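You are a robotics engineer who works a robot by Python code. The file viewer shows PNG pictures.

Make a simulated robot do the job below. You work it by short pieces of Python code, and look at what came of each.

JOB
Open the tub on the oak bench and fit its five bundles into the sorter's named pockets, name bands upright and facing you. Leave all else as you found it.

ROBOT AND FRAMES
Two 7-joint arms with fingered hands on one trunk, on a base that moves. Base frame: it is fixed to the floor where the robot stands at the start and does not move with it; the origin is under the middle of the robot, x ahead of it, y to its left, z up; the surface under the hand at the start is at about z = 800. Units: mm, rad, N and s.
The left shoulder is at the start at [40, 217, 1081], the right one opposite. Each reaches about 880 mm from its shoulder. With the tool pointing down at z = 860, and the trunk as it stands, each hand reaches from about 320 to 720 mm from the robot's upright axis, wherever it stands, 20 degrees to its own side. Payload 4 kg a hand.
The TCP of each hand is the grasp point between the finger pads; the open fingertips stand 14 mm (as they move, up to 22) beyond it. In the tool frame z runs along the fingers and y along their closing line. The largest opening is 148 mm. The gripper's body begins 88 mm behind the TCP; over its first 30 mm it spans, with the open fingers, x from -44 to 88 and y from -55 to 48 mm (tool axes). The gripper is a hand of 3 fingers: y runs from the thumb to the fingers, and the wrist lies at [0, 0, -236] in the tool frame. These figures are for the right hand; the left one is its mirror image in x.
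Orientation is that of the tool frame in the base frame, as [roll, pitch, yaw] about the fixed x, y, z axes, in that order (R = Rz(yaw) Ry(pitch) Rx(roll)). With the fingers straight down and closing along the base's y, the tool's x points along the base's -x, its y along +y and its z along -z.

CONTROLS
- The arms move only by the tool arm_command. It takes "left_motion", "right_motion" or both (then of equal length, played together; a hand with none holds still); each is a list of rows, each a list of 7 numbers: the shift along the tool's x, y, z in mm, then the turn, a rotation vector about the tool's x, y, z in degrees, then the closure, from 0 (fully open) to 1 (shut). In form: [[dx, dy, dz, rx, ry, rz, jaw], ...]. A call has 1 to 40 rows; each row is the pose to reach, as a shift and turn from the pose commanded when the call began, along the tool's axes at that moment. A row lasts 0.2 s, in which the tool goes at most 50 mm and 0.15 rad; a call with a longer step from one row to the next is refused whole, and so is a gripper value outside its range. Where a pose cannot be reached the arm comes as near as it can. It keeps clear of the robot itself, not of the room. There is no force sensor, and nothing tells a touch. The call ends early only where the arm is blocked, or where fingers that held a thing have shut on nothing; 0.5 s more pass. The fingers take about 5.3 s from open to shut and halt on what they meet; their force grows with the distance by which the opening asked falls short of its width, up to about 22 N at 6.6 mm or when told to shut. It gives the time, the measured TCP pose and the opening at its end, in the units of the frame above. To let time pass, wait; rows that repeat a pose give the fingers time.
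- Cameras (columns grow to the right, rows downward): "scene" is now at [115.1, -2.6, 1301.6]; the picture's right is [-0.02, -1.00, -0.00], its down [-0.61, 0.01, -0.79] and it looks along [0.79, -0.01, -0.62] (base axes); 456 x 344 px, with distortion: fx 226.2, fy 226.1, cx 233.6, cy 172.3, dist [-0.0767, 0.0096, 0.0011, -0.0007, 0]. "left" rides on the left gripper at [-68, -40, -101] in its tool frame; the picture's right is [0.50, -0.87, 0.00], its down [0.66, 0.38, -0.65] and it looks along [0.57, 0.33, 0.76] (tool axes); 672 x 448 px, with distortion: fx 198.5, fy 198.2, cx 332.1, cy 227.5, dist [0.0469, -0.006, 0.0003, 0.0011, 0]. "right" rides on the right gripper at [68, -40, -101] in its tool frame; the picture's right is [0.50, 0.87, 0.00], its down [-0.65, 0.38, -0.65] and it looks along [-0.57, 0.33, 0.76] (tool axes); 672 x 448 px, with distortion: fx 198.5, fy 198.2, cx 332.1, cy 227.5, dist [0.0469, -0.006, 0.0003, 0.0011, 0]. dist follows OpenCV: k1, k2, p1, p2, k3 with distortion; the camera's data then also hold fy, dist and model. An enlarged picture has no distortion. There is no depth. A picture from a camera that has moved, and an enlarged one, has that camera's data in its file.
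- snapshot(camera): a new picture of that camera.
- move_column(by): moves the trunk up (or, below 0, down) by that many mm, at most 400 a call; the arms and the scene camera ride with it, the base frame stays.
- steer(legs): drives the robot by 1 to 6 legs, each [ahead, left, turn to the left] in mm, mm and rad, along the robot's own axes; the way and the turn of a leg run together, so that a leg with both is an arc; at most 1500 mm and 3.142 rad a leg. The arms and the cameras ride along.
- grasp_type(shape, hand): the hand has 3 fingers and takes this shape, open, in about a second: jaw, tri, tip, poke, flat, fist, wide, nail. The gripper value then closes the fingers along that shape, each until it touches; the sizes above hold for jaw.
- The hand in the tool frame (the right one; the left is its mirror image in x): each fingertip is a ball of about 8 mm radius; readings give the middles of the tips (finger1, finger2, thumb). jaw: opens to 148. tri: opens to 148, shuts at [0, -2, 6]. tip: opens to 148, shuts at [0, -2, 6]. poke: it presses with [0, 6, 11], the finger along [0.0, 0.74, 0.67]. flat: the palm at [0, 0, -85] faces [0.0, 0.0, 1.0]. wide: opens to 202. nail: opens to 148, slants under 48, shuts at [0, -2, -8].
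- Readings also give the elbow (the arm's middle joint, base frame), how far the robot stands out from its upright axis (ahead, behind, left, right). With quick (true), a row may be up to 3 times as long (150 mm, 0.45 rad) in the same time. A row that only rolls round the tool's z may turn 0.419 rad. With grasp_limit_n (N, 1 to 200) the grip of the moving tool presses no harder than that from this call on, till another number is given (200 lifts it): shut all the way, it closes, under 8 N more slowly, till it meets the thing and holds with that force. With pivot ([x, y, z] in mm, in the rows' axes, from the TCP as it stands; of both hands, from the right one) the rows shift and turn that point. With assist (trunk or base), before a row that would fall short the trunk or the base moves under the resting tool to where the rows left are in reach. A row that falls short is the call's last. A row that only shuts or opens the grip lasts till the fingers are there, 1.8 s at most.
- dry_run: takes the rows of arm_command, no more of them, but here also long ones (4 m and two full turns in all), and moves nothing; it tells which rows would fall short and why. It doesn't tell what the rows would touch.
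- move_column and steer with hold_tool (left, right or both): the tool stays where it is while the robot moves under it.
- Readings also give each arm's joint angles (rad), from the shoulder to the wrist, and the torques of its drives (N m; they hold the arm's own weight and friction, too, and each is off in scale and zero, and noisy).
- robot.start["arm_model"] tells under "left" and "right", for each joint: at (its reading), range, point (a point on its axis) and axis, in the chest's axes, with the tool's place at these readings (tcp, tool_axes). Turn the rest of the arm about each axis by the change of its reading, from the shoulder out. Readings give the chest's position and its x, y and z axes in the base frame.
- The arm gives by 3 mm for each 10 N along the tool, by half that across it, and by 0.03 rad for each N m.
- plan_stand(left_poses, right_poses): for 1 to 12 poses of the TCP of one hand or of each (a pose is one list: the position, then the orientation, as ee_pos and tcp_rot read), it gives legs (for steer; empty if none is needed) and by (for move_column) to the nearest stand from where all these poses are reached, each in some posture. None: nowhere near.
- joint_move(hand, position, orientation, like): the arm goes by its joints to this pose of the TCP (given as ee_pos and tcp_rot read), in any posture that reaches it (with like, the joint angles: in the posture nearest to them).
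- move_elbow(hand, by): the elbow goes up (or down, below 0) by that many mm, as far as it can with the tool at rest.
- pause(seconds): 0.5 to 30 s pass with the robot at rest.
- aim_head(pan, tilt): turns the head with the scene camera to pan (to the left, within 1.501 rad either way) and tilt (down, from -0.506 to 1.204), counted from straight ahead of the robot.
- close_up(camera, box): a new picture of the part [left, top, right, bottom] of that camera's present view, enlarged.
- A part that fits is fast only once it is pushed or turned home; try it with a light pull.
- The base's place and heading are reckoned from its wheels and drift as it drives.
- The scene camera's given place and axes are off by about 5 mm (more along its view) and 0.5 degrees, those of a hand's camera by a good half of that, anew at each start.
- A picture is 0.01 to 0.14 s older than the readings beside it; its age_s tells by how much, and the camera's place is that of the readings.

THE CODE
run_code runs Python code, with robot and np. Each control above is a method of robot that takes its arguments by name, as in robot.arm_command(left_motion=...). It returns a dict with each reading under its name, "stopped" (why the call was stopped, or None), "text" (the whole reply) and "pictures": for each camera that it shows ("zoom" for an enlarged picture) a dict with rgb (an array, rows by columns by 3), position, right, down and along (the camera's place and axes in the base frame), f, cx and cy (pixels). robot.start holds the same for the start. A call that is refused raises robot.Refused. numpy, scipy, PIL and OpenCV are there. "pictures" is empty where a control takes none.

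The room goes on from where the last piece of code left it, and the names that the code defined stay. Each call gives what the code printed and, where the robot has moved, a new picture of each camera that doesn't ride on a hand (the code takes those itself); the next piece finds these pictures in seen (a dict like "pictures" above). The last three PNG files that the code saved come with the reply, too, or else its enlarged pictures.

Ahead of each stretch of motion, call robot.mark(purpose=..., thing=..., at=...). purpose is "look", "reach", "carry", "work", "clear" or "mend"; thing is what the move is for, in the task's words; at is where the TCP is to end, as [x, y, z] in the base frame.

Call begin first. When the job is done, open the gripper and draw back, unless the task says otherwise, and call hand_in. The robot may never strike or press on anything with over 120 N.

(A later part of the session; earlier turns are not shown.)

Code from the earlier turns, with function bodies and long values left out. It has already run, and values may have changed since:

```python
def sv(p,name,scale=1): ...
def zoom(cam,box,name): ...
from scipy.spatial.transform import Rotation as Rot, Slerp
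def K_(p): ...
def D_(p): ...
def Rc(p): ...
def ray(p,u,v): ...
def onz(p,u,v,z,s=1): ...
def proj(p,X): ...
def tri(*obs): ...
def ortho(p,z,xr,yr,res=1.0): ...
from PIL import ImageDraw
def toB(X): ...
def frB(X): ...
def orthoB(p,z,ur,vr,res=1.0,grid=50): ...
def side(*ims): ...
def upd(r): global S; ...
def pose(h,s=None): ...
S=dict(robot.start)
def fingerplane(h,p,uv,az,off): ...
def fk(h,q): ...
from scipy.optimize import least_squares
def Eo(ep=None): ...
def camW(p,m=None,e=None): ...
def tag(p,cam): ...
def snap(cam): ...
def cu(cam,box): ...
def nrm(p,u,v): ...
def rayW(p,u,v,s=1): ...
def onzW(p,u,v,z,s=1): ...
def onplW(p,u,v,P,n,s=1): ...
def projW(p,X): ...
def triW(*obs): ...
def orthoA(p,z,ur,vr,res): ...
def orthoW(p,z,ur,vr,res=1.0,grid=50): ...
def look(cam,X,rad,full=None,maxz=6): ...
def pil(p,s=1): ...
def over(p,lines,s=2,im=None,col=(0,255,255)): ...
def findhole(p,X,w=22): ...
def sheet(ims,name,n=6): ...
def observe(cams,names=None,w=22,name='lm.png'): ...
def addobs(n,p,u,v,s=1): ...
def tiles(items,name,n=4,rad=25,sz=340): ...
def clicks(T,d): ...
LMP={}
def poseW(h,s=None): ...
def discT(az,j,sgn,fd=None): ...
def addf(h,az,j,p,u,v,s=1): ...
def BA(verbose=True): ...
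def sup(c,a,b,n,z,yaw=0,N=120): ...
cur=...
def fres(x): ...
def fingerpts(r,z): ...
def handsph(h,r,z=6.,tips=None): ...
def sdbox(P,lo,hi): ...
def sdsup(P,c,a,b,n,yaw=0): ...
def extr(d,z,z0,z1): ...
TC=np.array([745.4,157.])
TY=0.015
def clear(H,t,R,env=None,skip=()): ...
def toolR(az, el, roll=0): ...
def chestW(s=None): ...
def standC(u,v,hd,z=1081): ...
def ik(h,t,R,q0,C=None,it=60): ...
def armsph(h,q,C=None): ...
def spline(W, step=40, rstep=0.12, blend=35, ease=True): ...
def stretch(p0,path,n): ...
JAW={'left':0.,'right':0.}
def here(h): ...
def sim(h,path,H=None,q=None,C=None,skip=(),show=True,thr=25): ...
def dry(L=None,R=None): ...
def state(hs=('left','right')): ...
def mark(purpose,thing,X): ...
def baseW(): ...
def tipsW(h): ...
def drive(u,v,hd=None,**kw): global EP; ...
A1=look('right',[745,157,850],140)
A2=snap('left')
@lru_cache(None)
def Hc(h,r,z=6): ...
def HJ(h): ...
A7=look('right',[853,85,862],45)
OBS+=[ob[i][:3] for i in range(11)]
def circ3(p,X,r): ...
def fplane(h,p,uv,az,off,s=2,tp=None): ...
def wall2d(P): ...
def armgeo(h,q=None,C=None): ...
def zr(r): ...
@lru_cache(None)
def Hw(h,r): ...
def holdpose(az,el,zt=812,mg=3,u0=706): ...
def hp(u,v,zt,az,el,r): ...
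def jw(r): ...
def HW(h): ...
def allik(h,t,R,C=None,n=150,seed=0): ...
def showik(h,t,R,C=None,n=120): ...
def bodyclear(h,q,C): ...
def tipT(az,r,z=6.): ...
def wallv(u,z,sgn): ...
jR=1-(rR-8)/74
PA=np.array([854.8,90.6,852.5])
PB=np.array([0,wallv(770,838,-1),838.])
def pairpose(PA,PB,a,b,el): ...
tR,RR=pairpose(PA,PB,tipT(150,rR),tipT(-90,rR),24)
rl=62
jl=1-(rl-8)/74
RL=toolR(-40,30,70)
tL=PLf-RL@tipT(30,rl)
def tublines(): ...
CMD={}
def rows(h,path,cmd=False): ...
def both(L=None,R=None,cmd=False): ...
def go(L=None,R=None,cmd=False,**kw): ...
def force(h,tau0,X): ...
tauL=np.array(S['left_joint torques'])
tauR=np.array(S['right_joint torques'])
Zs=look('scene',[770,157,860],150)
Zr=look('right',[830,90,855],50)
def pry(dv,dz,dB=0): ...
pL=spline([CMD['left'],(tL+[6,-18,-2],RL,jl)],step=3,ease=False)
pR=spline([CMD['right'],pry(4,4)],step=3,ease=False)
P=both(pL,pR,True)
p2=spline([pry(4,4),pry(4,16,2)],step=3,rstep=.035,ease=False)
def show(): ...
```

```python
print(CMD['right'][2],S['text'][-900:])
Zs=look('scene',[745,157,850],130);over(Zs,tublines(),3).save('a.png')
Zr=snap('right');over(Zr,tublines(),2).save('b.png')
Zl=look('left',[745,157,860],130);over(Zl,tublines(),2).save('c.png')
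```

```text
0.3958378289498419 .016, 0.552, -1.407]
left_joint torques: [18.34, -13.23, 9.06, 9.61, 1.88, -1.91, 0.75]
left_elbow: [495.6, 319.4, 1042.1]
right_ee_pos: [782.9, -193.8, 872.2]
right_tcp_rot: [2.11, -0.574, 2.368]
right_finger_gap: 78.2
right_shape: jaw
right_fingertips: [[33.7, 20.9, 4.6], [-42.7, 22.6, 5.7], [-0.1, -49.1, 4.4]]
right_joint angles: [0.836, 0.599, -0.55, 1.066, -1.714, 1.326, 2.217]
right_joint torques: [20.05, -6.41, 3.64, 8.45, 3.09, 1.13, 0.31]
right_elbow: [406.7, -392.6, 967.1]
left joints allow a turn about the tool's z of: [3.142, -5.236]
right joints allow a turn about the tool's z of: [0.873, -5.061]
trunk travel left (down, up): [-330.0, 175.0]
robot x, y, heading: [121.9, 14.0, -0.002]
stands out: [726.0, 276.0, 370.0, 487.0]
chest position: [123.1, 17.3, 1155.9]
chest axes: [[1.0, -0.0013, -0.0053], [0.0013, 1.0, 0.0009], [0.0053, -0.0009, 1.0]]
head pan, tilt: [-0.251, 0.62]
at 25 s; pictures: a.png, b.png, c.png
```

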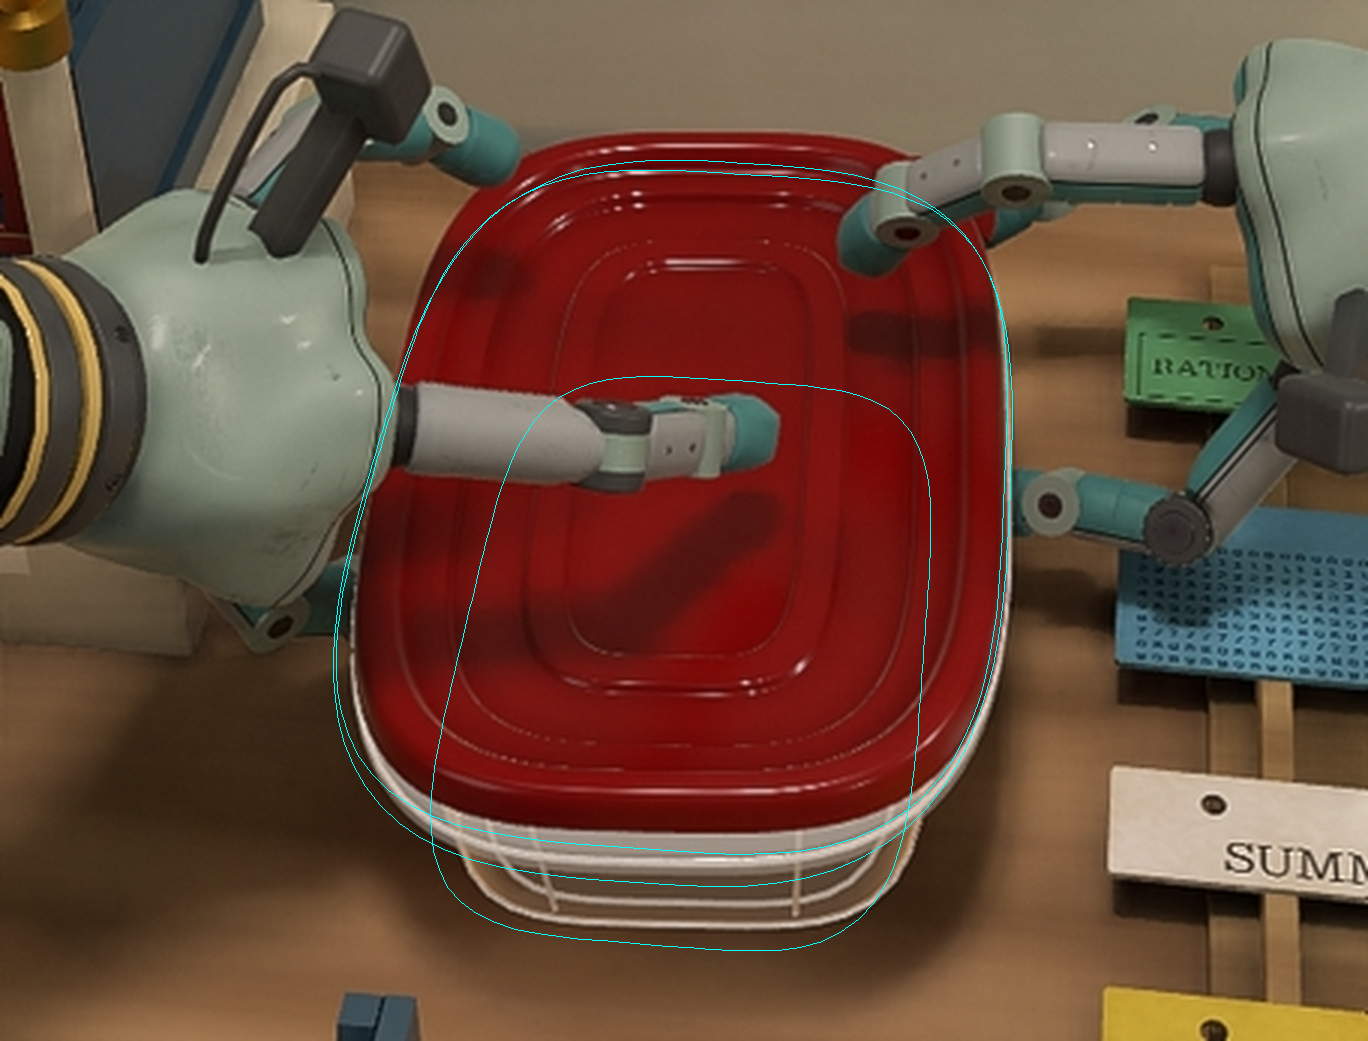

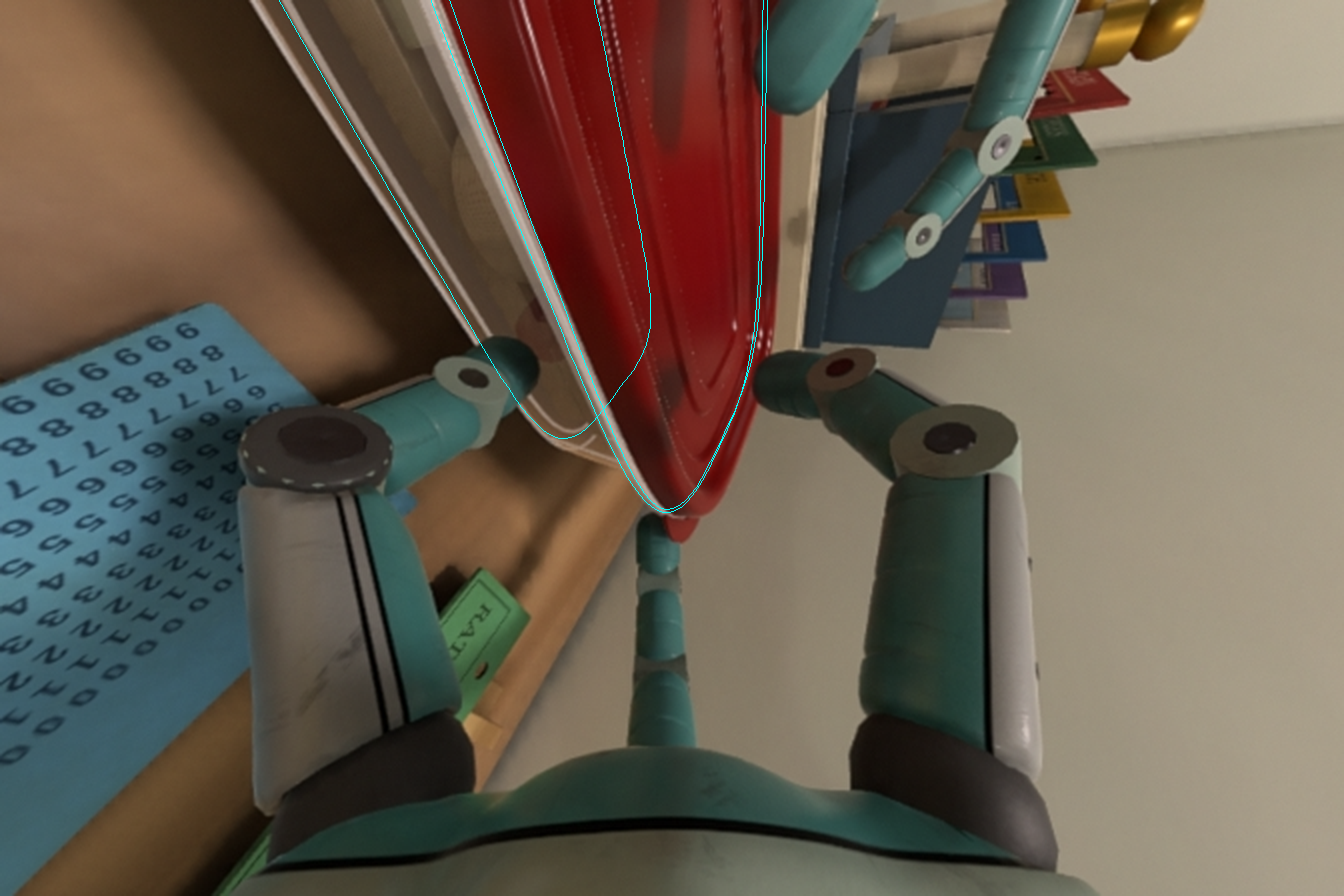

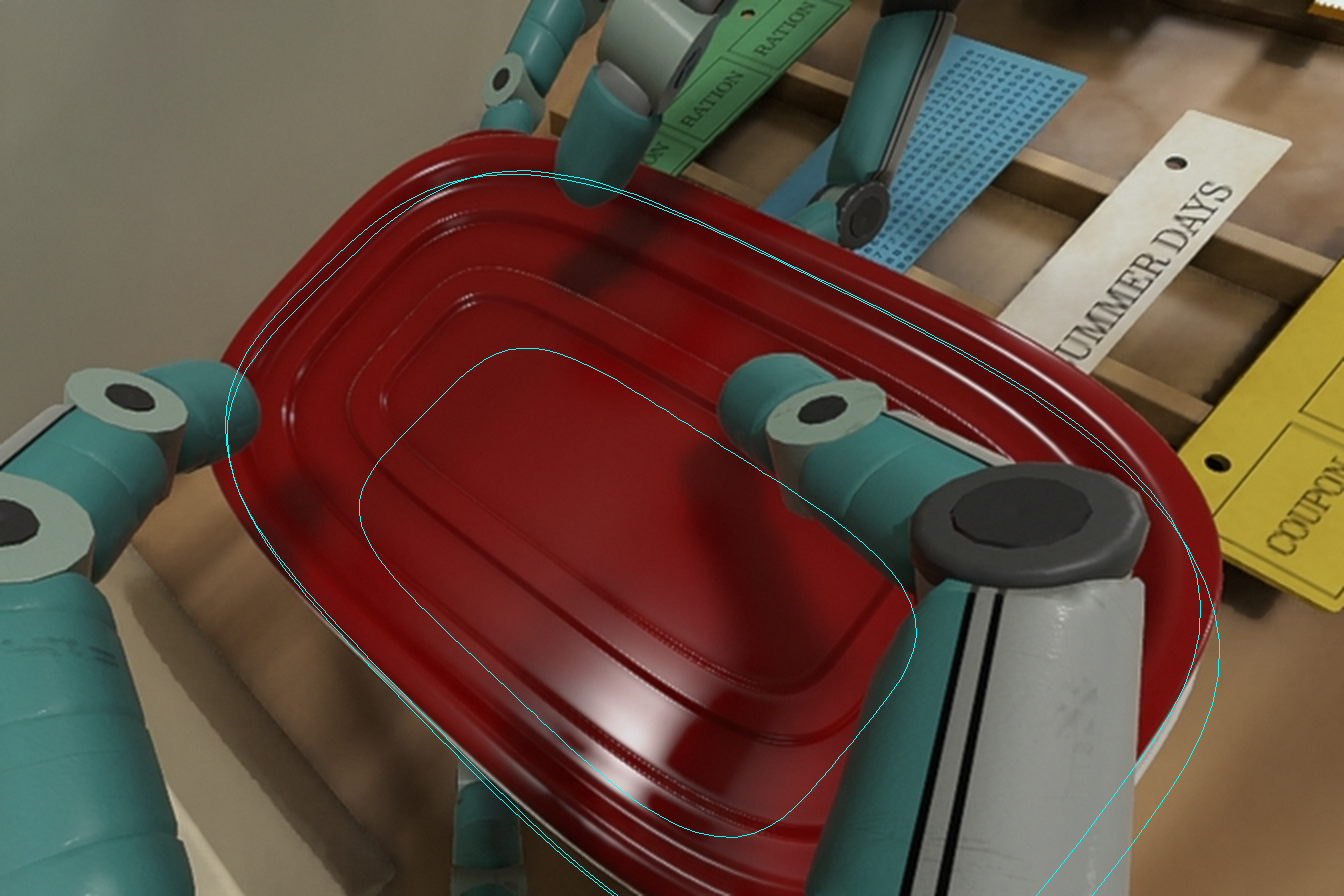

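```python
h='right';p,ax=armgeo(h);tp=tipsW(h);dt=np.array(S[h+'_joint torques'])-tauR
JB=np.cross(ax,tp[2]+[0,8,0]-p)/1000;JA=np.cross(ax,tp[1]+[0,0,8]-p)/1000
w=1/np.array([1,1,.8,.5,.12,.12,.06]);M=np.c_[JB,JA[:,2]]*w[:,None]
x=np.linalg.lstsq(M,dt*w,rcond=None)[0];print(x,np.sqrt(np.diag(np.linalg.inv(M.T@M))),dt-np.c_[JB,JA[:,2]]@x)
print(JB,JA)
Zr=look('right',[852,95,872],22);Zl=look('left',[790,235,868],40);side(pil(Zr),pil(Zl)).save('a.png')
```

```text
[-3.05 17.71 -1.08  1.33] [0.63 1.38 1.27 1.03] [-1.12  0.19  0.92  1.04 -0.07 -0.02  0.02]
[[ 0.3   0.11  0.6 ]
 [ 0.24 -0.61 -0.01]
 [ 0.22 -0.06  0.34]
 [-0.14  0.21  0.24]
 [-0.09  0.13  0.19]
 [-0.24  0.01  0.02]
 [-0.04  0.02  0.02]] [[ 0.27  0.1   0.67]
 [ 0.23 -0.65  0.01]
 [ 0.21 -0.13  0.37]
 [-0.16  0.26  0.3 ]
 [-0.07  0.1   0.15]
 [-0.21  0.05 -0.04]
 [-0.   -0.02 -0.05]]
at 25 s; pictures: a.png
```

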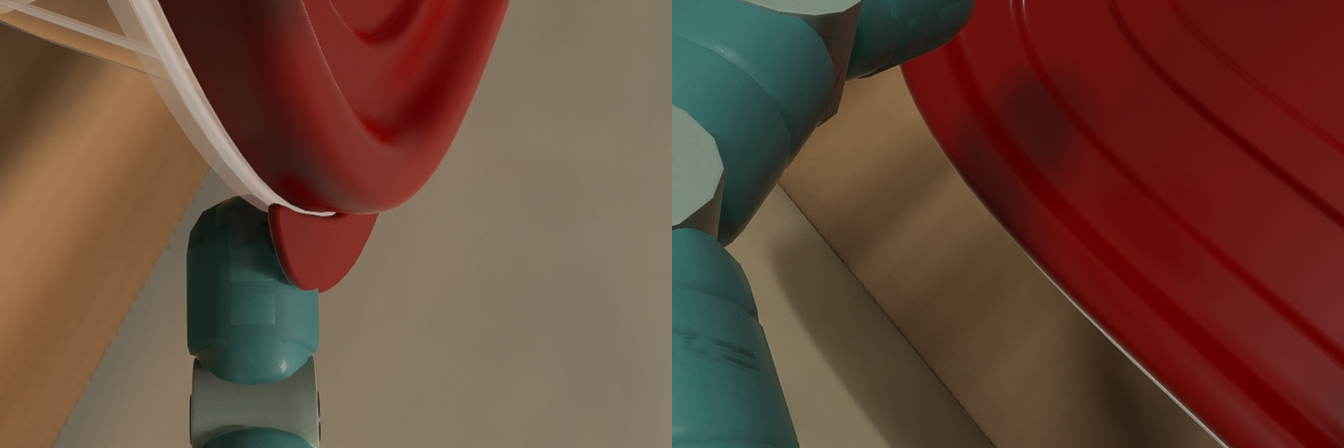

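```python
Zs2=look('scene',[850,95,870],30);Zl2=look('left',[850,95,870],30)
print(tipsW('right'))
for z in (870,872,874): print(onzW(Zr,270,205,z))
ims=[]
for Z in (Zr,Zs2,Zl2):
    im=orthoW(Z,872.5,(800,890),(60,150),0.2,10);a=tipsW('right')[1];x,y=(150-a[1])*5,(890-a[0])*5;ImageDraw.Draw(im).ellipse([x-40,y-40,x+40,y+40],outline=(255,255,255));ims.append(im)
side(*ims).save('a.png')
Zb=look('right',tipsW('right')[2],35);Zb2=look('right',[780,100,840],60);side(pil(Zb),pil(Zb2)).save('b.png')
```

```text
[[790.46 114.4  903.58]
 [850.31  89.93 862.84]
 [772.03  83.06 834.87]]
[833.53  84.41 870.  ]
[829.16  81.85 872.  ]
[824.78  79.29 874.  ]
at 25 s; pictures: a.png, b.png
```

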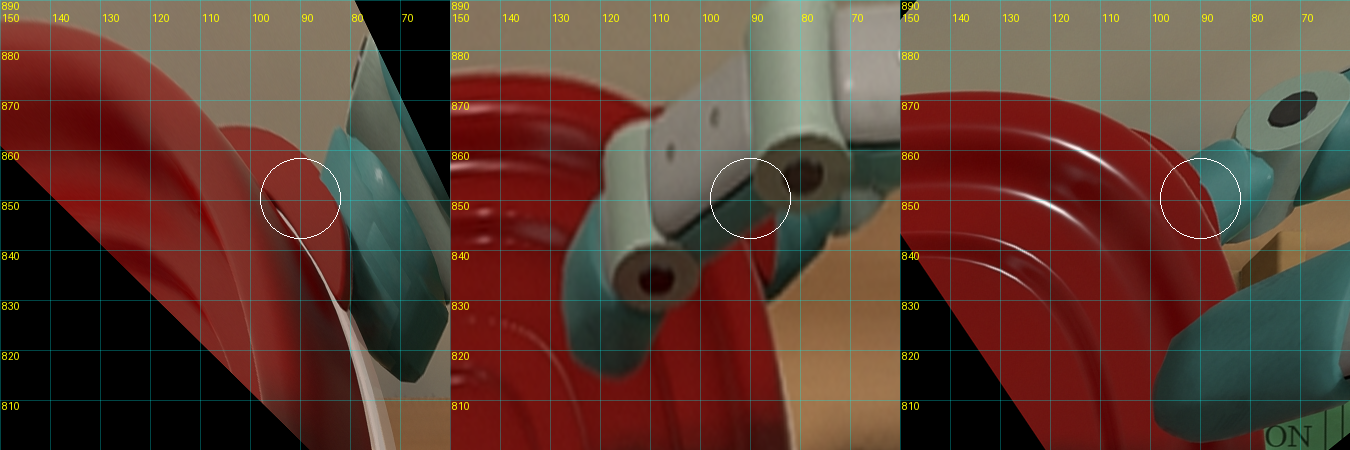

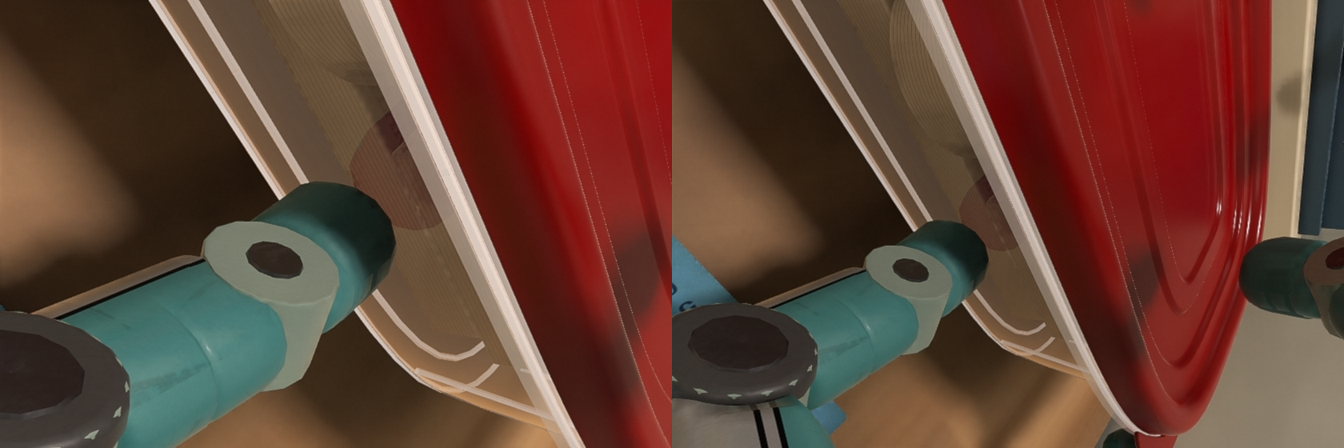

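```python
def about(P,piv,rv,shift=(0,0,0),jaw=None):
    Q=Rot.from_rotvec(np.radians(rv)).as_matrix();piv=np.array(piv,float)
    return (piv+Q@(P[0]-piv)+np.array(shift,float),Q@P[1],P[2] if jaw is None else jaw)
c=CMD['right'];Ac=c[0]+c[1]@tipT(150,50)
c1=about(c,Ac,[0,0,0],[-.5,5,0]);c2=about(c,Ac,[0,-4.5,0],[-.5,5,-2])
pL=spline([CMD['left'],about(CMD['left'],Ac,[0,0,0],[0,-7,0])],step=3,ease=False);pR=spline([c,c1],step=2,ease=False)
P=both(pL,pR,True);p2=spline([c1,c2],step=2,rstep=.025,ease=False)
tau1=np.array(S['right_joint torques'])
mark('work','tub lid tab',c2[0])
go(P['left']+[P['left'][-1]]*len(p2),P['right']+p2,cmd=True)
def show():
    print(tipsW('left')[1],tipsW('right')[1:],force('left',tauL,tipsW('left')[1]))
    h='right';p,ax=armgeo(h);tp=tipsW(h);dt=np.array(S[h+'_joint torques'])-tauR
    JB=np.cross(ax,tp[2]+[0,8,0]-p)/1000;JA=np.cross(ax,tp[1]+[0,0,8]-p)/1000
    w=1/np.array([1,1,.8,.5,.12,.12,.06]);M=np.c_[JB,JA[:,2]]*w[:,None];print('FB,FA',np.linalg.lstsq(M,dt*w,rcond=None)[0])
    Zs=look('scene',[770,157,860],150);Zr=look('right',[835,92,862],40);side(over(Zs,tublines(),1.5),pil(Zr)).save('a.png')
show()
```

```text
left miss [ 0.32 14.97 -2.18] [2.97 0.83 0.26]
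right miss [  2.28 -16.07  -3.44] [-2.26 -0.1   0.53]
left W [748.8  194.64 883.7 ] z [ 0.66 -0.53 -0.54] gap 109.3 [[-52.5, 30.6, 6.8], [54.9, 32.9, 4.7], [-0.3, -62.1, 5.6]] q [1.239, 0.305, -1.475, 1.354, -2.056, 0.571, -1.372] tau [18.17, -17.58, 9.81, 10.72, 2.17, -2.66, 0.91]
right W [802.79  92.36 865.5 ] z [ 0.12  0.89 -0.43] gap 79.3 [[36.4, 21.5, 5.8], [-46.3, 22.3, 5.7], [-0.1, -49.1, 4.4]] q [0.805, 0.6, -0.538, 1.105, -1.723, 1.274, 2.18] tau [20.15, -10.2, 2.84, 10.5, 4.0, 1.49, 0.45]
[734.71 224.36 828.59] [[853.8   88.18 858.17]
 [775.36  81.85 825.91]] [  8.74 -24.29  -3.14]
FB,FA [-4.08 23.68 -1.11  1.53]
at 27 s; pictures: scene, a.png
```

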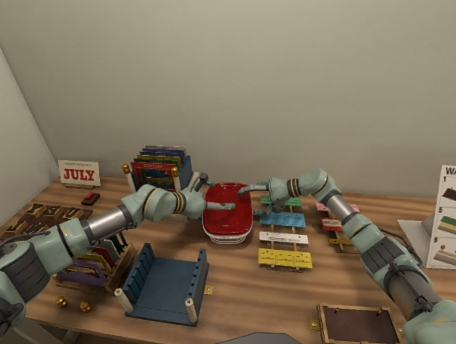

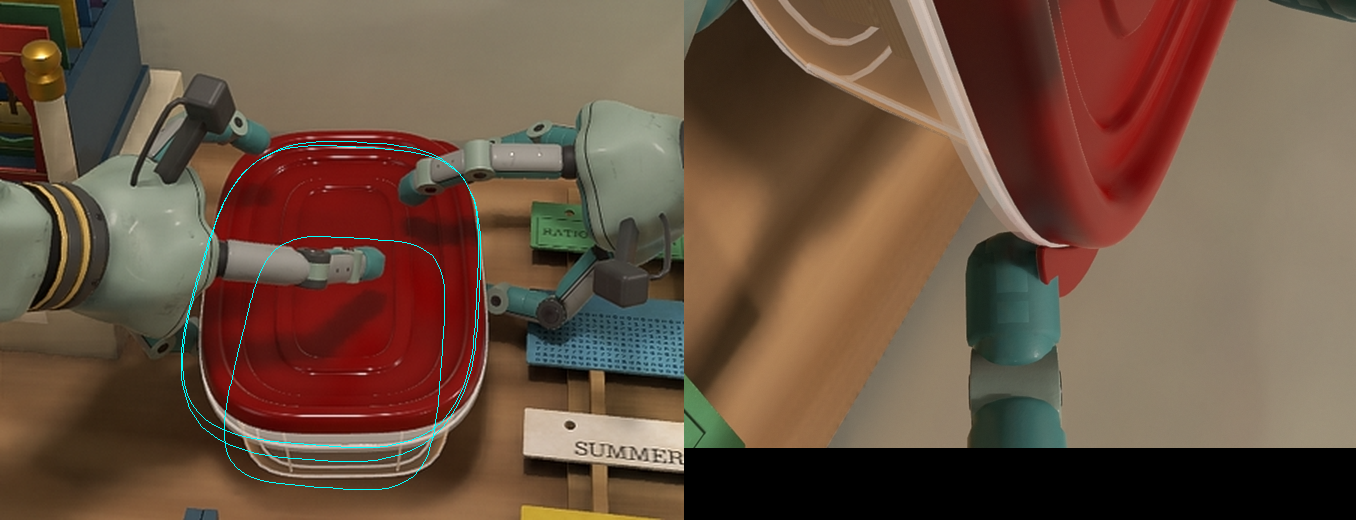

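```python
Zs=look('scene',[800,70,840],70);pil(Zs,3).save('a.png')
Zr=snap('right');over(Zr,tublines(),2).save('b.png')
Zr2=look('right',[852,95,865],20);Zl2=look('left',[850,95,870],30);side(over(Zr2,[circ3(Zr2,tipsW('right')[1],8)],1),over(Zl2,[circ3(Zl2,tipsW('right')[1],8)],1)).save('c.png')
```

```text
at 27 s; pictures: a.png, b.png, c.png
```

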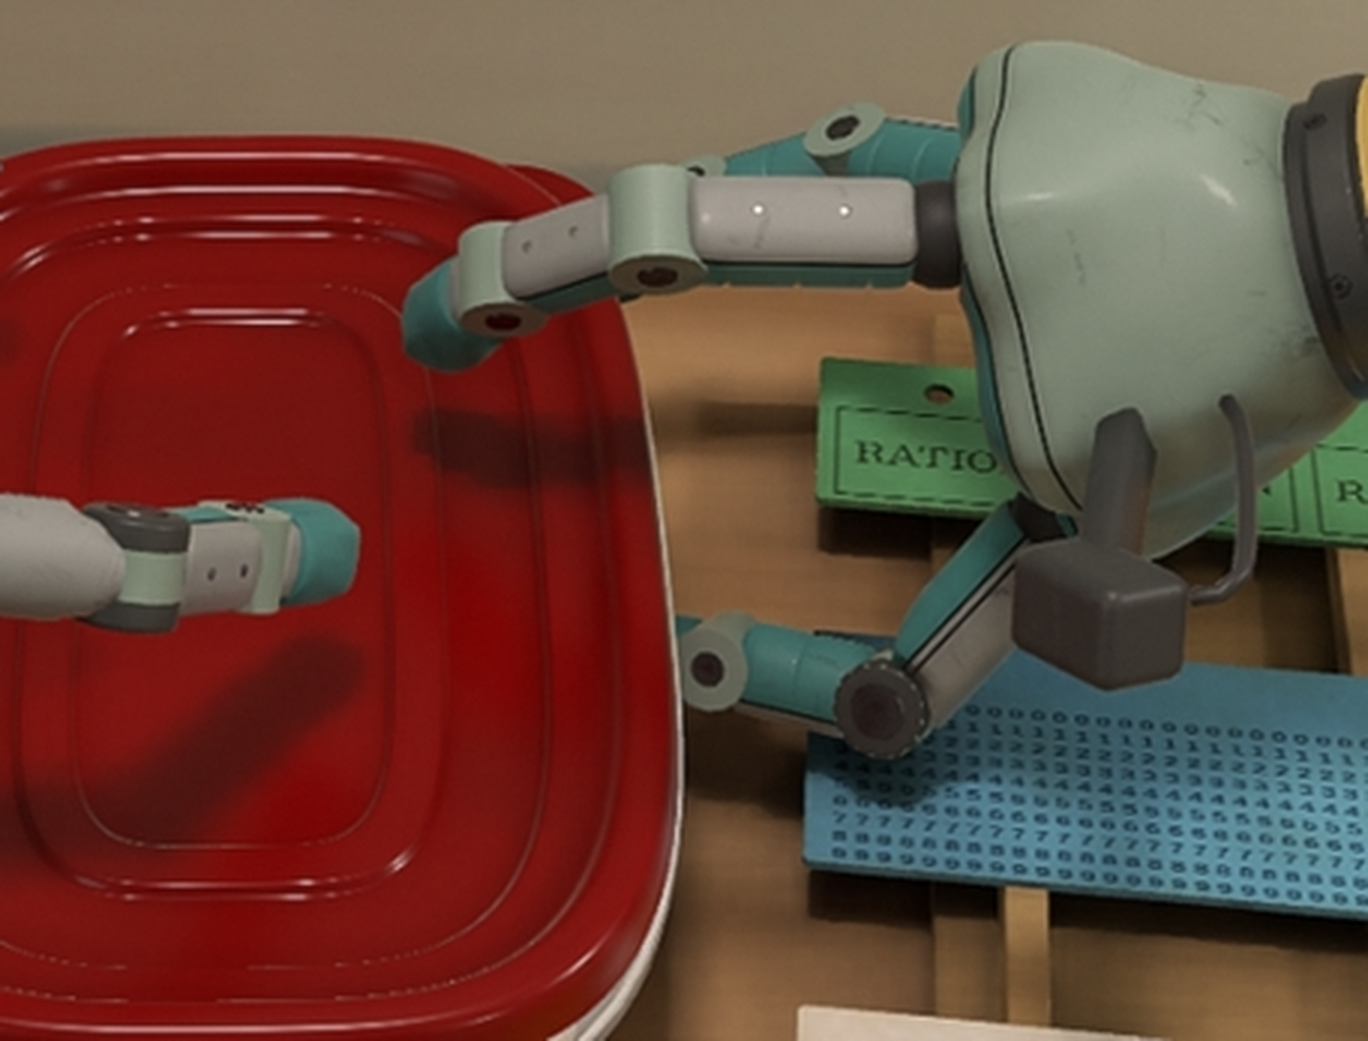

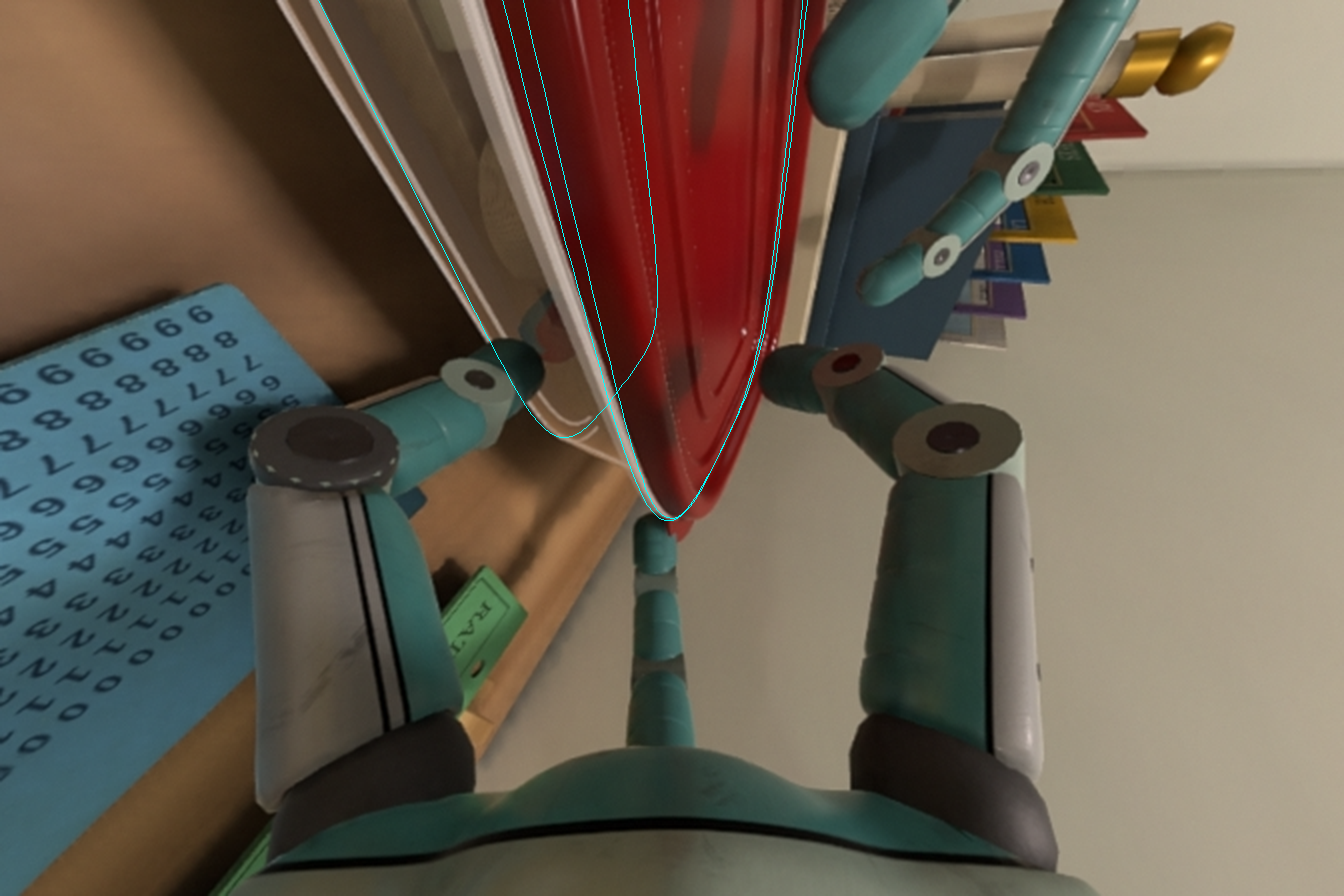

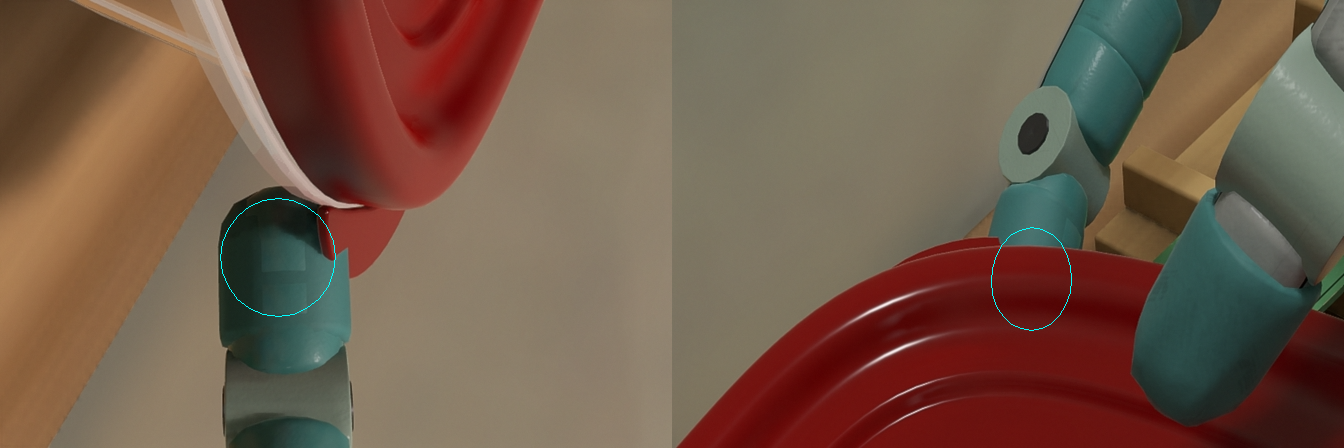

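```python
Zs=look('scene',[745,157,850],125);pil(Zs,3).save('a.png')
Zl=look('left',[745,190,850],120);pil(Zl,2).save('b.png')
ob=observe(['scene','left'],w=8)
```

```text
at 27 s; pictures: a.png, b.png, lm.png
```

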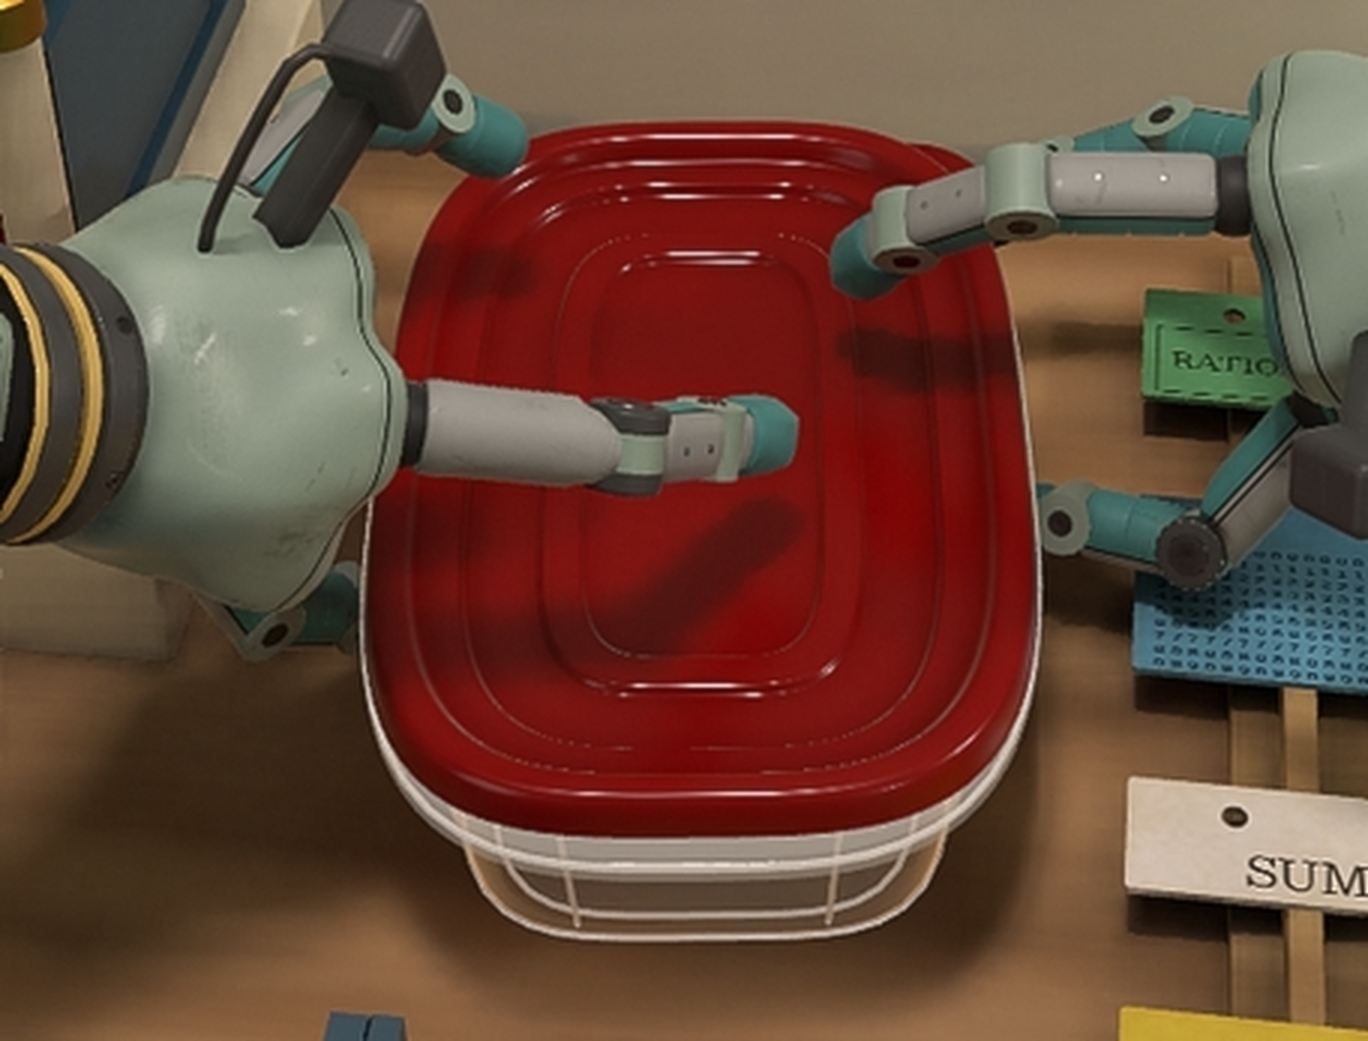

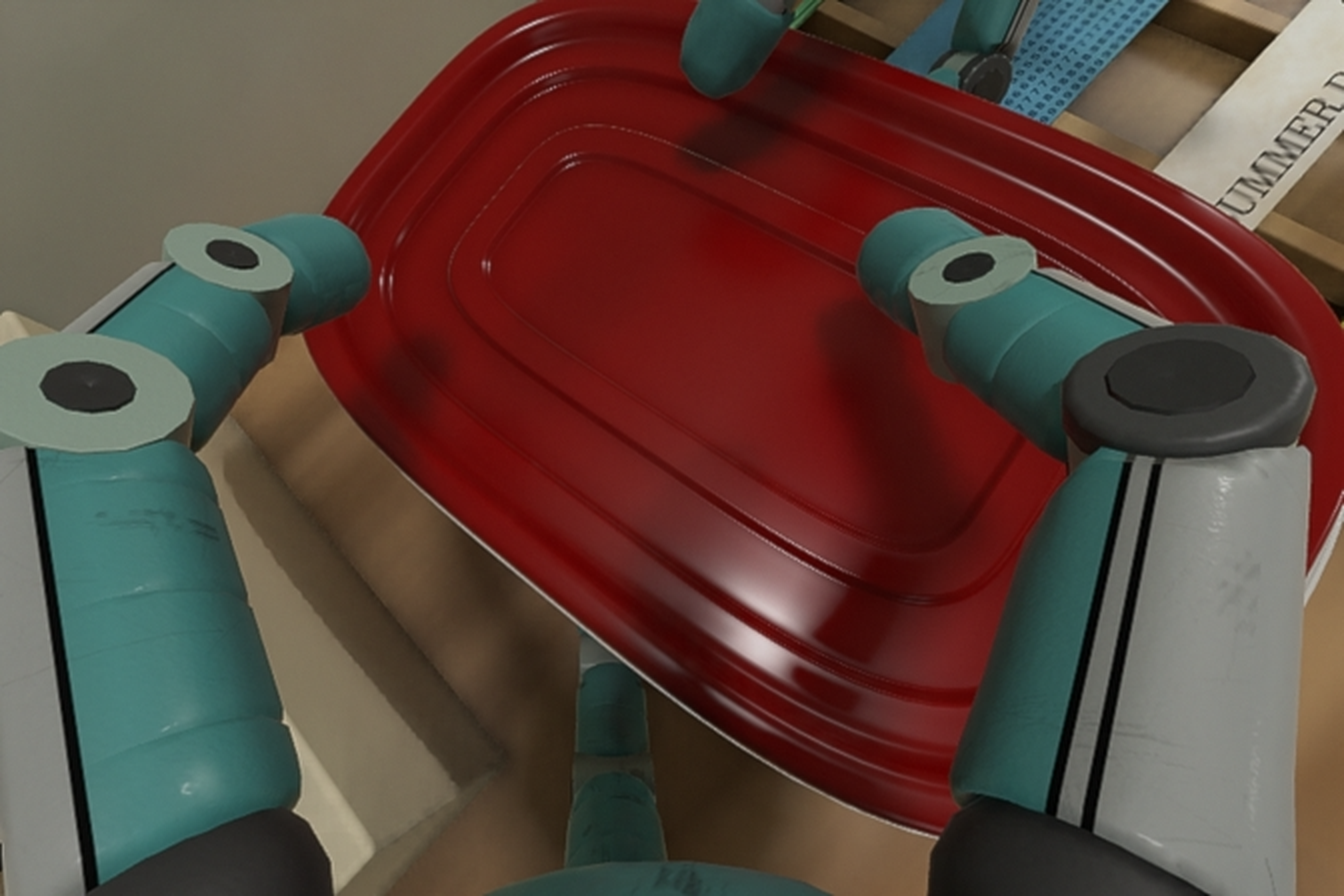

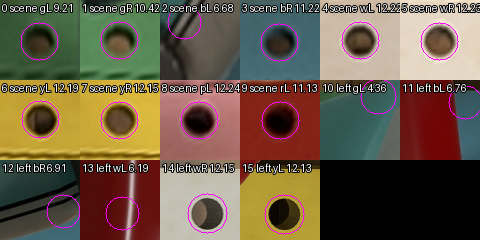

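```python
OBS+=[ob[i][:3] for i in [0,1,3,4,5,6,7,8,9,14,15]];BA(1)
# richer outline model from the untouched tub
cur['lid']+=[(A1,x,y,2) for x,y in [(330,462),(400,402),(520,322),(650,254),(740,227),(800,219),(860,226),(920,252),(990,306),(1040,360)]]+[(A7,x,y,2) for x,y in [(786,10),(776,150),(770,300)]]
cur['rim']+=[(A1,x,y,2) for x,y in [(400,396),(520,315),(650,246),(740,216),(800,206),(860,210),(920,231),(990,283),(1045,340),(1070,385)]]+[(A7,x,y,2) for x,y in [(763,10),(755,150),(752,290)]]+[(A2,x,y,2) for x,y in [(1024,15),(1045,52),(1100,64),(1200,42),(1300,8)]]
cur['bot']+=[(A1,x,y,2) for x,y in [(420,325),(470,272),(600,183),(720,124),(790,112),(850,138),(950,220)]]
def rad(t,pp):
    a,b,n=pp[:3];return (np.abs(np.cos(t)/a)**n+np.abs(np.sin(t)/b)**n)**(-1/n)+sum(c*np.cos(2*(i+3)*t) for i,c in enumerate(pp[4:]))
def fres(x):
    c=x[:2];yaw=x[2];out=[]
    for k,nm in enumerate(cur):
        pp=x[3+8*k:11+8*k]
        for p,u,v,s in cur[nm]:
            o,dd=rayW(p,u,v,s);d=(o+dd*(pp[3]-o[2])/dd[2])[:2]-c;out.append((np.hypot(*d)-rad(np.arctan2(d[1],d[0])-yaw,pp))*abs(dd[2])*1.5)
        out+=list(pp[4:]*.2)
    return out
s=least_squares(fres,[746,158,0,121,79,4,867,0,0,0,0,121,79,4,860,0,0,0,0,103,58,4,803,0,0,0,0,98,53,4,802,0,0,0,0]);TUB=s.x;print(TUB[:2],np.degrees(TUB[2]),TUB[3:].reshape(4,8),np.std(s.fun))
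TP={nm:TUB[3+8*k:11+8*k] for k,nm in enumerate(cur)}
def tubcurve(nm,x):
    t=np.linspace(0,2*np.pi,181);r_=rad(t,TP[nm]);return np.c_[r_*np.cos(t),r_*np.sin(t),np.full(181,TP[nm][3]-800)]@Rot.from_rotvec(x[3:]).as_matrix().T+x[:3]
X0=np.r_[TUB[:2],800,0,0,TUB[2]];root=Rot.from_rotvec(X0[3:]).as_matrix().T@(LMP['tabroot']-X0[:3])
def fittub(pts,x0,flat=False):
    def f(x):
        R=Rot.from_rotvec(x[3:]).as_matrix();out=[]
        for nm,p,u,v,s in pts:
            o,d=rayW(p,u,v,s);o=R.T@(o-x[:3]);d=R.T@d
            if nm=='root': e=root-o;out+=list(e-d*(d@e));continue
            q=o+d*(TP[nm][3]-800-o[2])/d[2];out.append((np.hypot(*q[:2])-rad(np.arctan2(q[1],q[0]),TP[nm]))*abs(d[2])*1.5)
        return out+([(x[2]-800)*10,x[3]*1e3,x[4]*1e3] if flat else [])
    s=least_squares(f,x0);print(s.x[:3],np.degrees(s.x[3:]),np.std(s.fun).round(2));return s.x
pts=[('bot',Zs,x,y,3) for x,y in [(485,895),(540,930),(600,937),(800,935),(870,922),(920,890)]]+[('rim',Zs,x,y,3) for x,y in [(362,620),(375,725),(430,805),(520,850),(700,865),(850,854),(950,815),(1015,730),(1038,600),(1028,450)]]
pts+=[('bot',Zr,x,y,2) for x,y in [(283,2),(350,115),(440,265),(530,412)]]+[('rim',Zr,x,y,2) for x,y in [(478,2),(515,140),(560,280),(610,415)]]+[('root',Zr2,322,208,1)]+[('rim',Zl,x,y,2) for x,y in [(450,518),(600,640),(750,752),(900,824)]]
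X1=fittub(pts,X0)
side(over(Zs,[tubcurve(n,X1) for n in TP],1.5),over(Zr,[tubcurve(n,X1) for n in TP],1)).save('a.png')
R=Rot.from_rotvec(X1[3:]).as_matrix();print([(x-X1[:3])@R for x in [tipsW('left')[1],*tipsW('right')[1:]]],root)
```

```text
rms 0.48 worst [(56, 'sT', 'right', 1.1), (55, 'wallL', 'scene', 1.0), (43, 'gL', 'right', 1.0), (28, 'sT', 'right', 1.0)] epoch 1 [1.22 0.89 0.04]
scene [-0.14 -1.62 -5.72  0.5  -0.26 -0.09] sd [1.13 1.28 0.56 0.1  0.12 0.04]
left [-1.62  3.53  6.18  0.09 -0.07  0.02] sd [0.68 0.63 0.77 0.22 0.2  0.16]
right [ 0.1  -3.29 -0.71  0.06  0.09  0.32] sd [0.56 0.61 0.69 0.1  0.12 0.12]
FD [ 66.94 -49.23   8.58  78.54 -17.48   8.12] [0.09 0.3  0.02 0.43 0.29 1.04 0.21 0.43 0.38 0.14 0.11 0.16 0.36 0.13]
[746.75 158.74] 2.0146121582201246 [[121.7   81.09   3.02 863.12  -0.35   0.55   0.47   0.36]
 [126.17  81.61   2.99 861.26  -0.5   -0.34   0.22   0.4 ]
 [ 97.52  61.37   5.15 802.01   2.51  -1.43   0.38  -0.14]
 [ 91.35  54.12   4.19 799.95   0.74  -0.81  -0.11   0.14]] 1.4456787397603716
[752.22 154.27 801.64] [-0.46  0.62  6.99] 1.12
[array([-9.27, 71.35, 27.38]), array([ 91.93, -78.59,  57.  ]), array([ 13.68, -75.03,  23.87])] [ 76.78 -77.48  65.63]
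at 27 s; pictures: a.png
```

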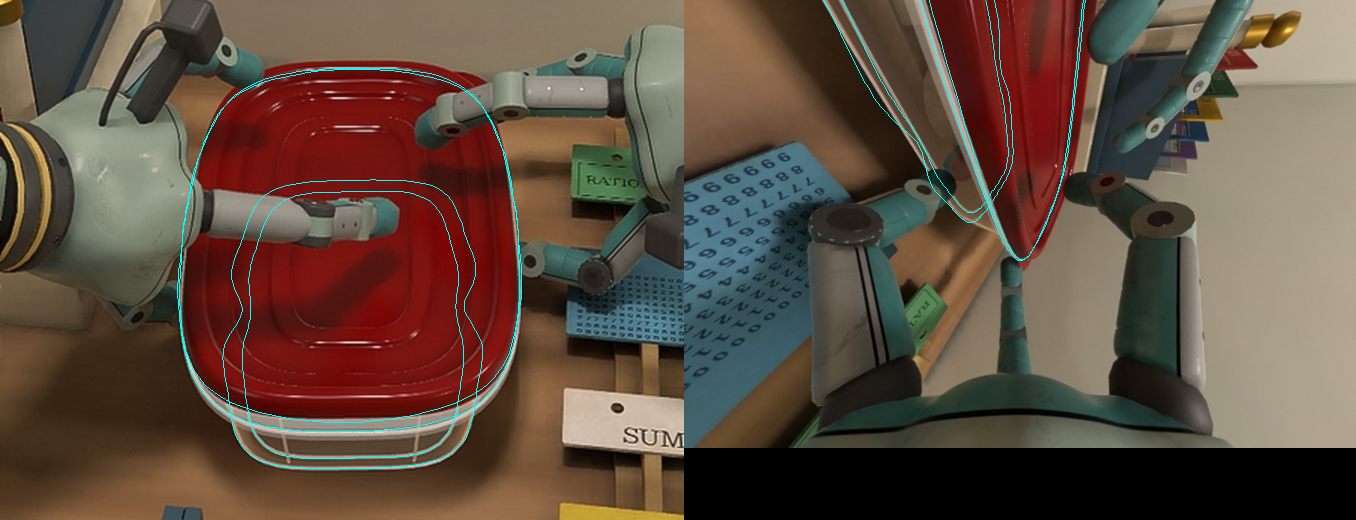

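```python
def rad(t,pp):
    a,b,n=pp[:3];nn=n+pp[4]*np.sign(np.sin(2*t));return (np.abs(np.cos(t)/a)**nn+np.abs(np.sin(t)/b)**nn)**(-1/nn)+pp[5]*np.sin(4*t)+pp[6]*np.cos(6*t)+pp[7]*np.sin(6*t)
s=least_squares(fres,[746,158,0,121,79,4,867,0,0,0,0,121,79,4,860,0,0,0,0,103,58,4,803,0,0,0,0,98,53,4,802,0,0,0,0]);TUB=s.x;print(TUB[:2],np.degrees(TUB[2]),TUB[3:].reshape(4,8),np.std(s.fun))
TP={nm:TUB[3+8*k:11+8*k] for k,nm in enumerate(cur)}
X0=np.r_[TUB[:2],800,0,0,TUB[2]]
def toT(P,x): return (np.array(P,float)-x[:3])@Rot.from_rotvec(x[3:]).as_matrix()
def frT(P,x): return np.array(P,float)@Rot.from_rotvec(x[3:]).as_matrix().T+x[:3]
root=toT(LMP['tabroot'],X0)
X1=fittub(pts,X0);X1=fittub(pts,X0,True)
print(toT([tipsW('left')[1],*tipsW('right')[1:]],X1),root,toT([853.4,90.6,856],X0))
TC=X1[:2].copy();TY=X1[5]
AT=toT([855,92.5,851],X0)
rR=58;jR=1-(rR-8)/74
PA=frT(AT,X1);PB=np.array([765,wallv(765,831,-1),831.]);PB[0]=PA[0]-np.sqrt(3*rR**2-((PA-PB)[1:]**2).sum())
tR,RR=pairpose(PA,PB,tipT(150,rR),tipT(-90,rR),36);print(PA,PB,tR,RR[:,2],{k:v for k,v in clear(Hc('right',rR),tR,RR).items() if v[0]<40})
tm,Rm=poseW('right');tl,Rl=poseW('left')
pR1=spline([CMD['right'],(tm+[0,-2,1],Rm,CMD['right'][2])],step=6,ease=False);pL1=spline([CMD['left'],(tl+[0,4,0],Rl,jl)],step=6,ease=False)
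P=both(pL1,pR1,True)
pR2=spline([(tm+[0,-2,1],Rm,jR),(tm+[0,-14,1],Rm,jR),(tR+[1,-10,0],RR,jR)],step=15,rstep=.08,blend=6)
PLf=np.array([740,wallv(740,841,1)+3,841]);tL=PLf-RL@tipT(30,rl)
pL2=stretch(P['left'][-1],spline([P['left'][-1],(tL,RL,jl)],step=5),len(pR2))
sim('right',pR2,HJ('right'),thr=40);sim('left',pL2,HJ('left'),thr=40)
```

```text
[745.43 158.26] 1.3632346384959673 [[119.91  80.6    3.11 863.07  -0.02  -0.14  -0.11  -0.03]
 [124.51  80.84   3.07 861.11   0.05  -0.52  -0.47  -0.38]
 [ 97.13  61.36   4.87 802.41   0.45  -1.07   1.5    0.63]
 [ 91.21  53.19   4.46 801.01   0.57  -0.95   0.04   0.4 ]] 1.4882694691515288
[749.98 154.61 802.34] [0.22 0.77 6.54] 0.86
[752.9  155.55 800.1 ] [-0.02  0.03  6.49] 1.19
[[-10.43  70.26  28.52]
 [ 92.41 -78.57  58.11]
 [ 13.78 -75.94  25.79]] [ 78.99 -76.16  65.63] [106.33 -70.21  56.  ]
[867.94  99.86 851.05] [770.75  84.2  831.  ] [812.06 103.62 867.29] [-0.01  0.81 -0.59] {'table': (23.0, 'f22'), 'strips': (14.6, 'f21'), 'tubwall': (0.6, 'f22'), 'flange': (1.0, 'f12'), 'lid': (7.6, 'f12')}
right 6 rows; err 0.0 q [ 1.05  0.54 -0.73  0.8  -1.81  1.51  2.21] margin [1.92 0.94 1.83 0.77 1.05 1.35 0.79] maxdq 0.08 {'table': (11.4, 'f22', 0), 'strips': (-7.0, 'f22', 0), 'tubwall': (10.7, 'f22', 5), 'flange': (7.9, 'f12', 5), 'lid': (11.7, 'f12', 0)}
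left 6 rows; err 0.1 q [ 1.23  0.32 -1.44  1.3  -1.86  0.54 -1.54] margin [1.73 0.71 1.09 1.16 0.81 2.29 1.46] maxdq 0.08 {'table': (22.8, 'f12', 0), 'box': (22.5, 'body', 5), 'tubwall': (0.1, 'f12', 0), 'flange': (6.6, 'f12', 5), 'lid': (13.7, 'f12', 5)}
at 27 s; pictures: none, as the robot has not moved
```

```python
j0=CMD['right'][2]
w0=(tm+[0,-2,1],Rm,j0);w1=about(w0,tipsW('right')[1],[0,9,0],[1,-11,1])
pR2=spline([w0,w1,(tR+[1,-10,0],RR,j0)],step=15,rstep=.08,blend=6)
pR2=[(t,R,j0 if i<2 else jR) for i,(t,R,j) in enumerate(pR2)]
pL2=stretch(P['left'][-1],spline([P['left'][-1],(tL,RL,jl)],step=5),len(pR2))
sim('right',pR2,HJ('right'),thr=40)
mark('mend','tub lid tab',tR)
go(P['left']+pL2,P['right']+pR2,cmd=True)
print(tipsW('left')[1],tipsW('right'))
Zs=look('scene',[770,157,860],150);Zr=look('right',[850,95,862],35);side(over(Zs,[tubcurve(n,X1) for n in ('rim','bot')],1.5),over(Zr,[tubcurve('rim',X1),frT(root,X1)[None]],1)).save('a.png')
Zs2=look('scene',[860,100,866],30)
side(*[orthoW(Z,865.8,(810,900),(60,150),0.2,10) for Z in (Zr,Zs2)]).save('b.png')
```

```text
right 6 rows; err 0.0 q [ 1.05  0.54 -0.73  0.8  -1.81  1.51  2.21] margin [1.92 0.94 1.83 0.77 1.05 1.35 0.8 ] maxdq 0.07 {'table': (18.7, 'f22', 0), 'strips': (0.3, 'f21', 0), 'tubwall': (8.2, 'f22', 0), 'flange': (4.1, 'f12', 0), 'lid': (5.1, 'f12', 0)}
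left miss [ 0.13 -1.36 -2.08] [ 0.26  0.19 -0.46]
right miss [-1.89 -0.94 -2.39] [-0.04 -0.08 -0.1 ]
left W [752.62 205.11 894.8 ] z [ 0.66 -0.56 -0.5 ] gap 107.1 [[-52.5, 30.6, 6.8], [52.6, 30.9, 6.3], [-0.3, -62.1, 5.6]] q [1.239, 0.326, -1.449, 1.328, -1.89, 0.539, -1.511] tau [20.33, -0.5, 8.28, 3.15, -0.09, -0.46, 0.1]
right W [811.17  92.68 864.9 ] z [-0.01  0.81 -0.59] gap 99.8 [[50.1, 28.5, 6.4], [-49.1, 29.0, 6.3], [0.1, -58.1, 5.3]] q [1.023, 0.567, -0.733, 0.881, -1.806, 1.494, 2.255] tau [20.85, 3.13, 5.21, 3.6, 0.84, 0.24, 0.15]
[740.93 229.68 839.84] [[796.17 130.53 906.2 ]
 [866.27  89.53 849.23]
 [769.75  72.74 828.98]]
at 30 s; pictures: scene, a.png, b.png
```

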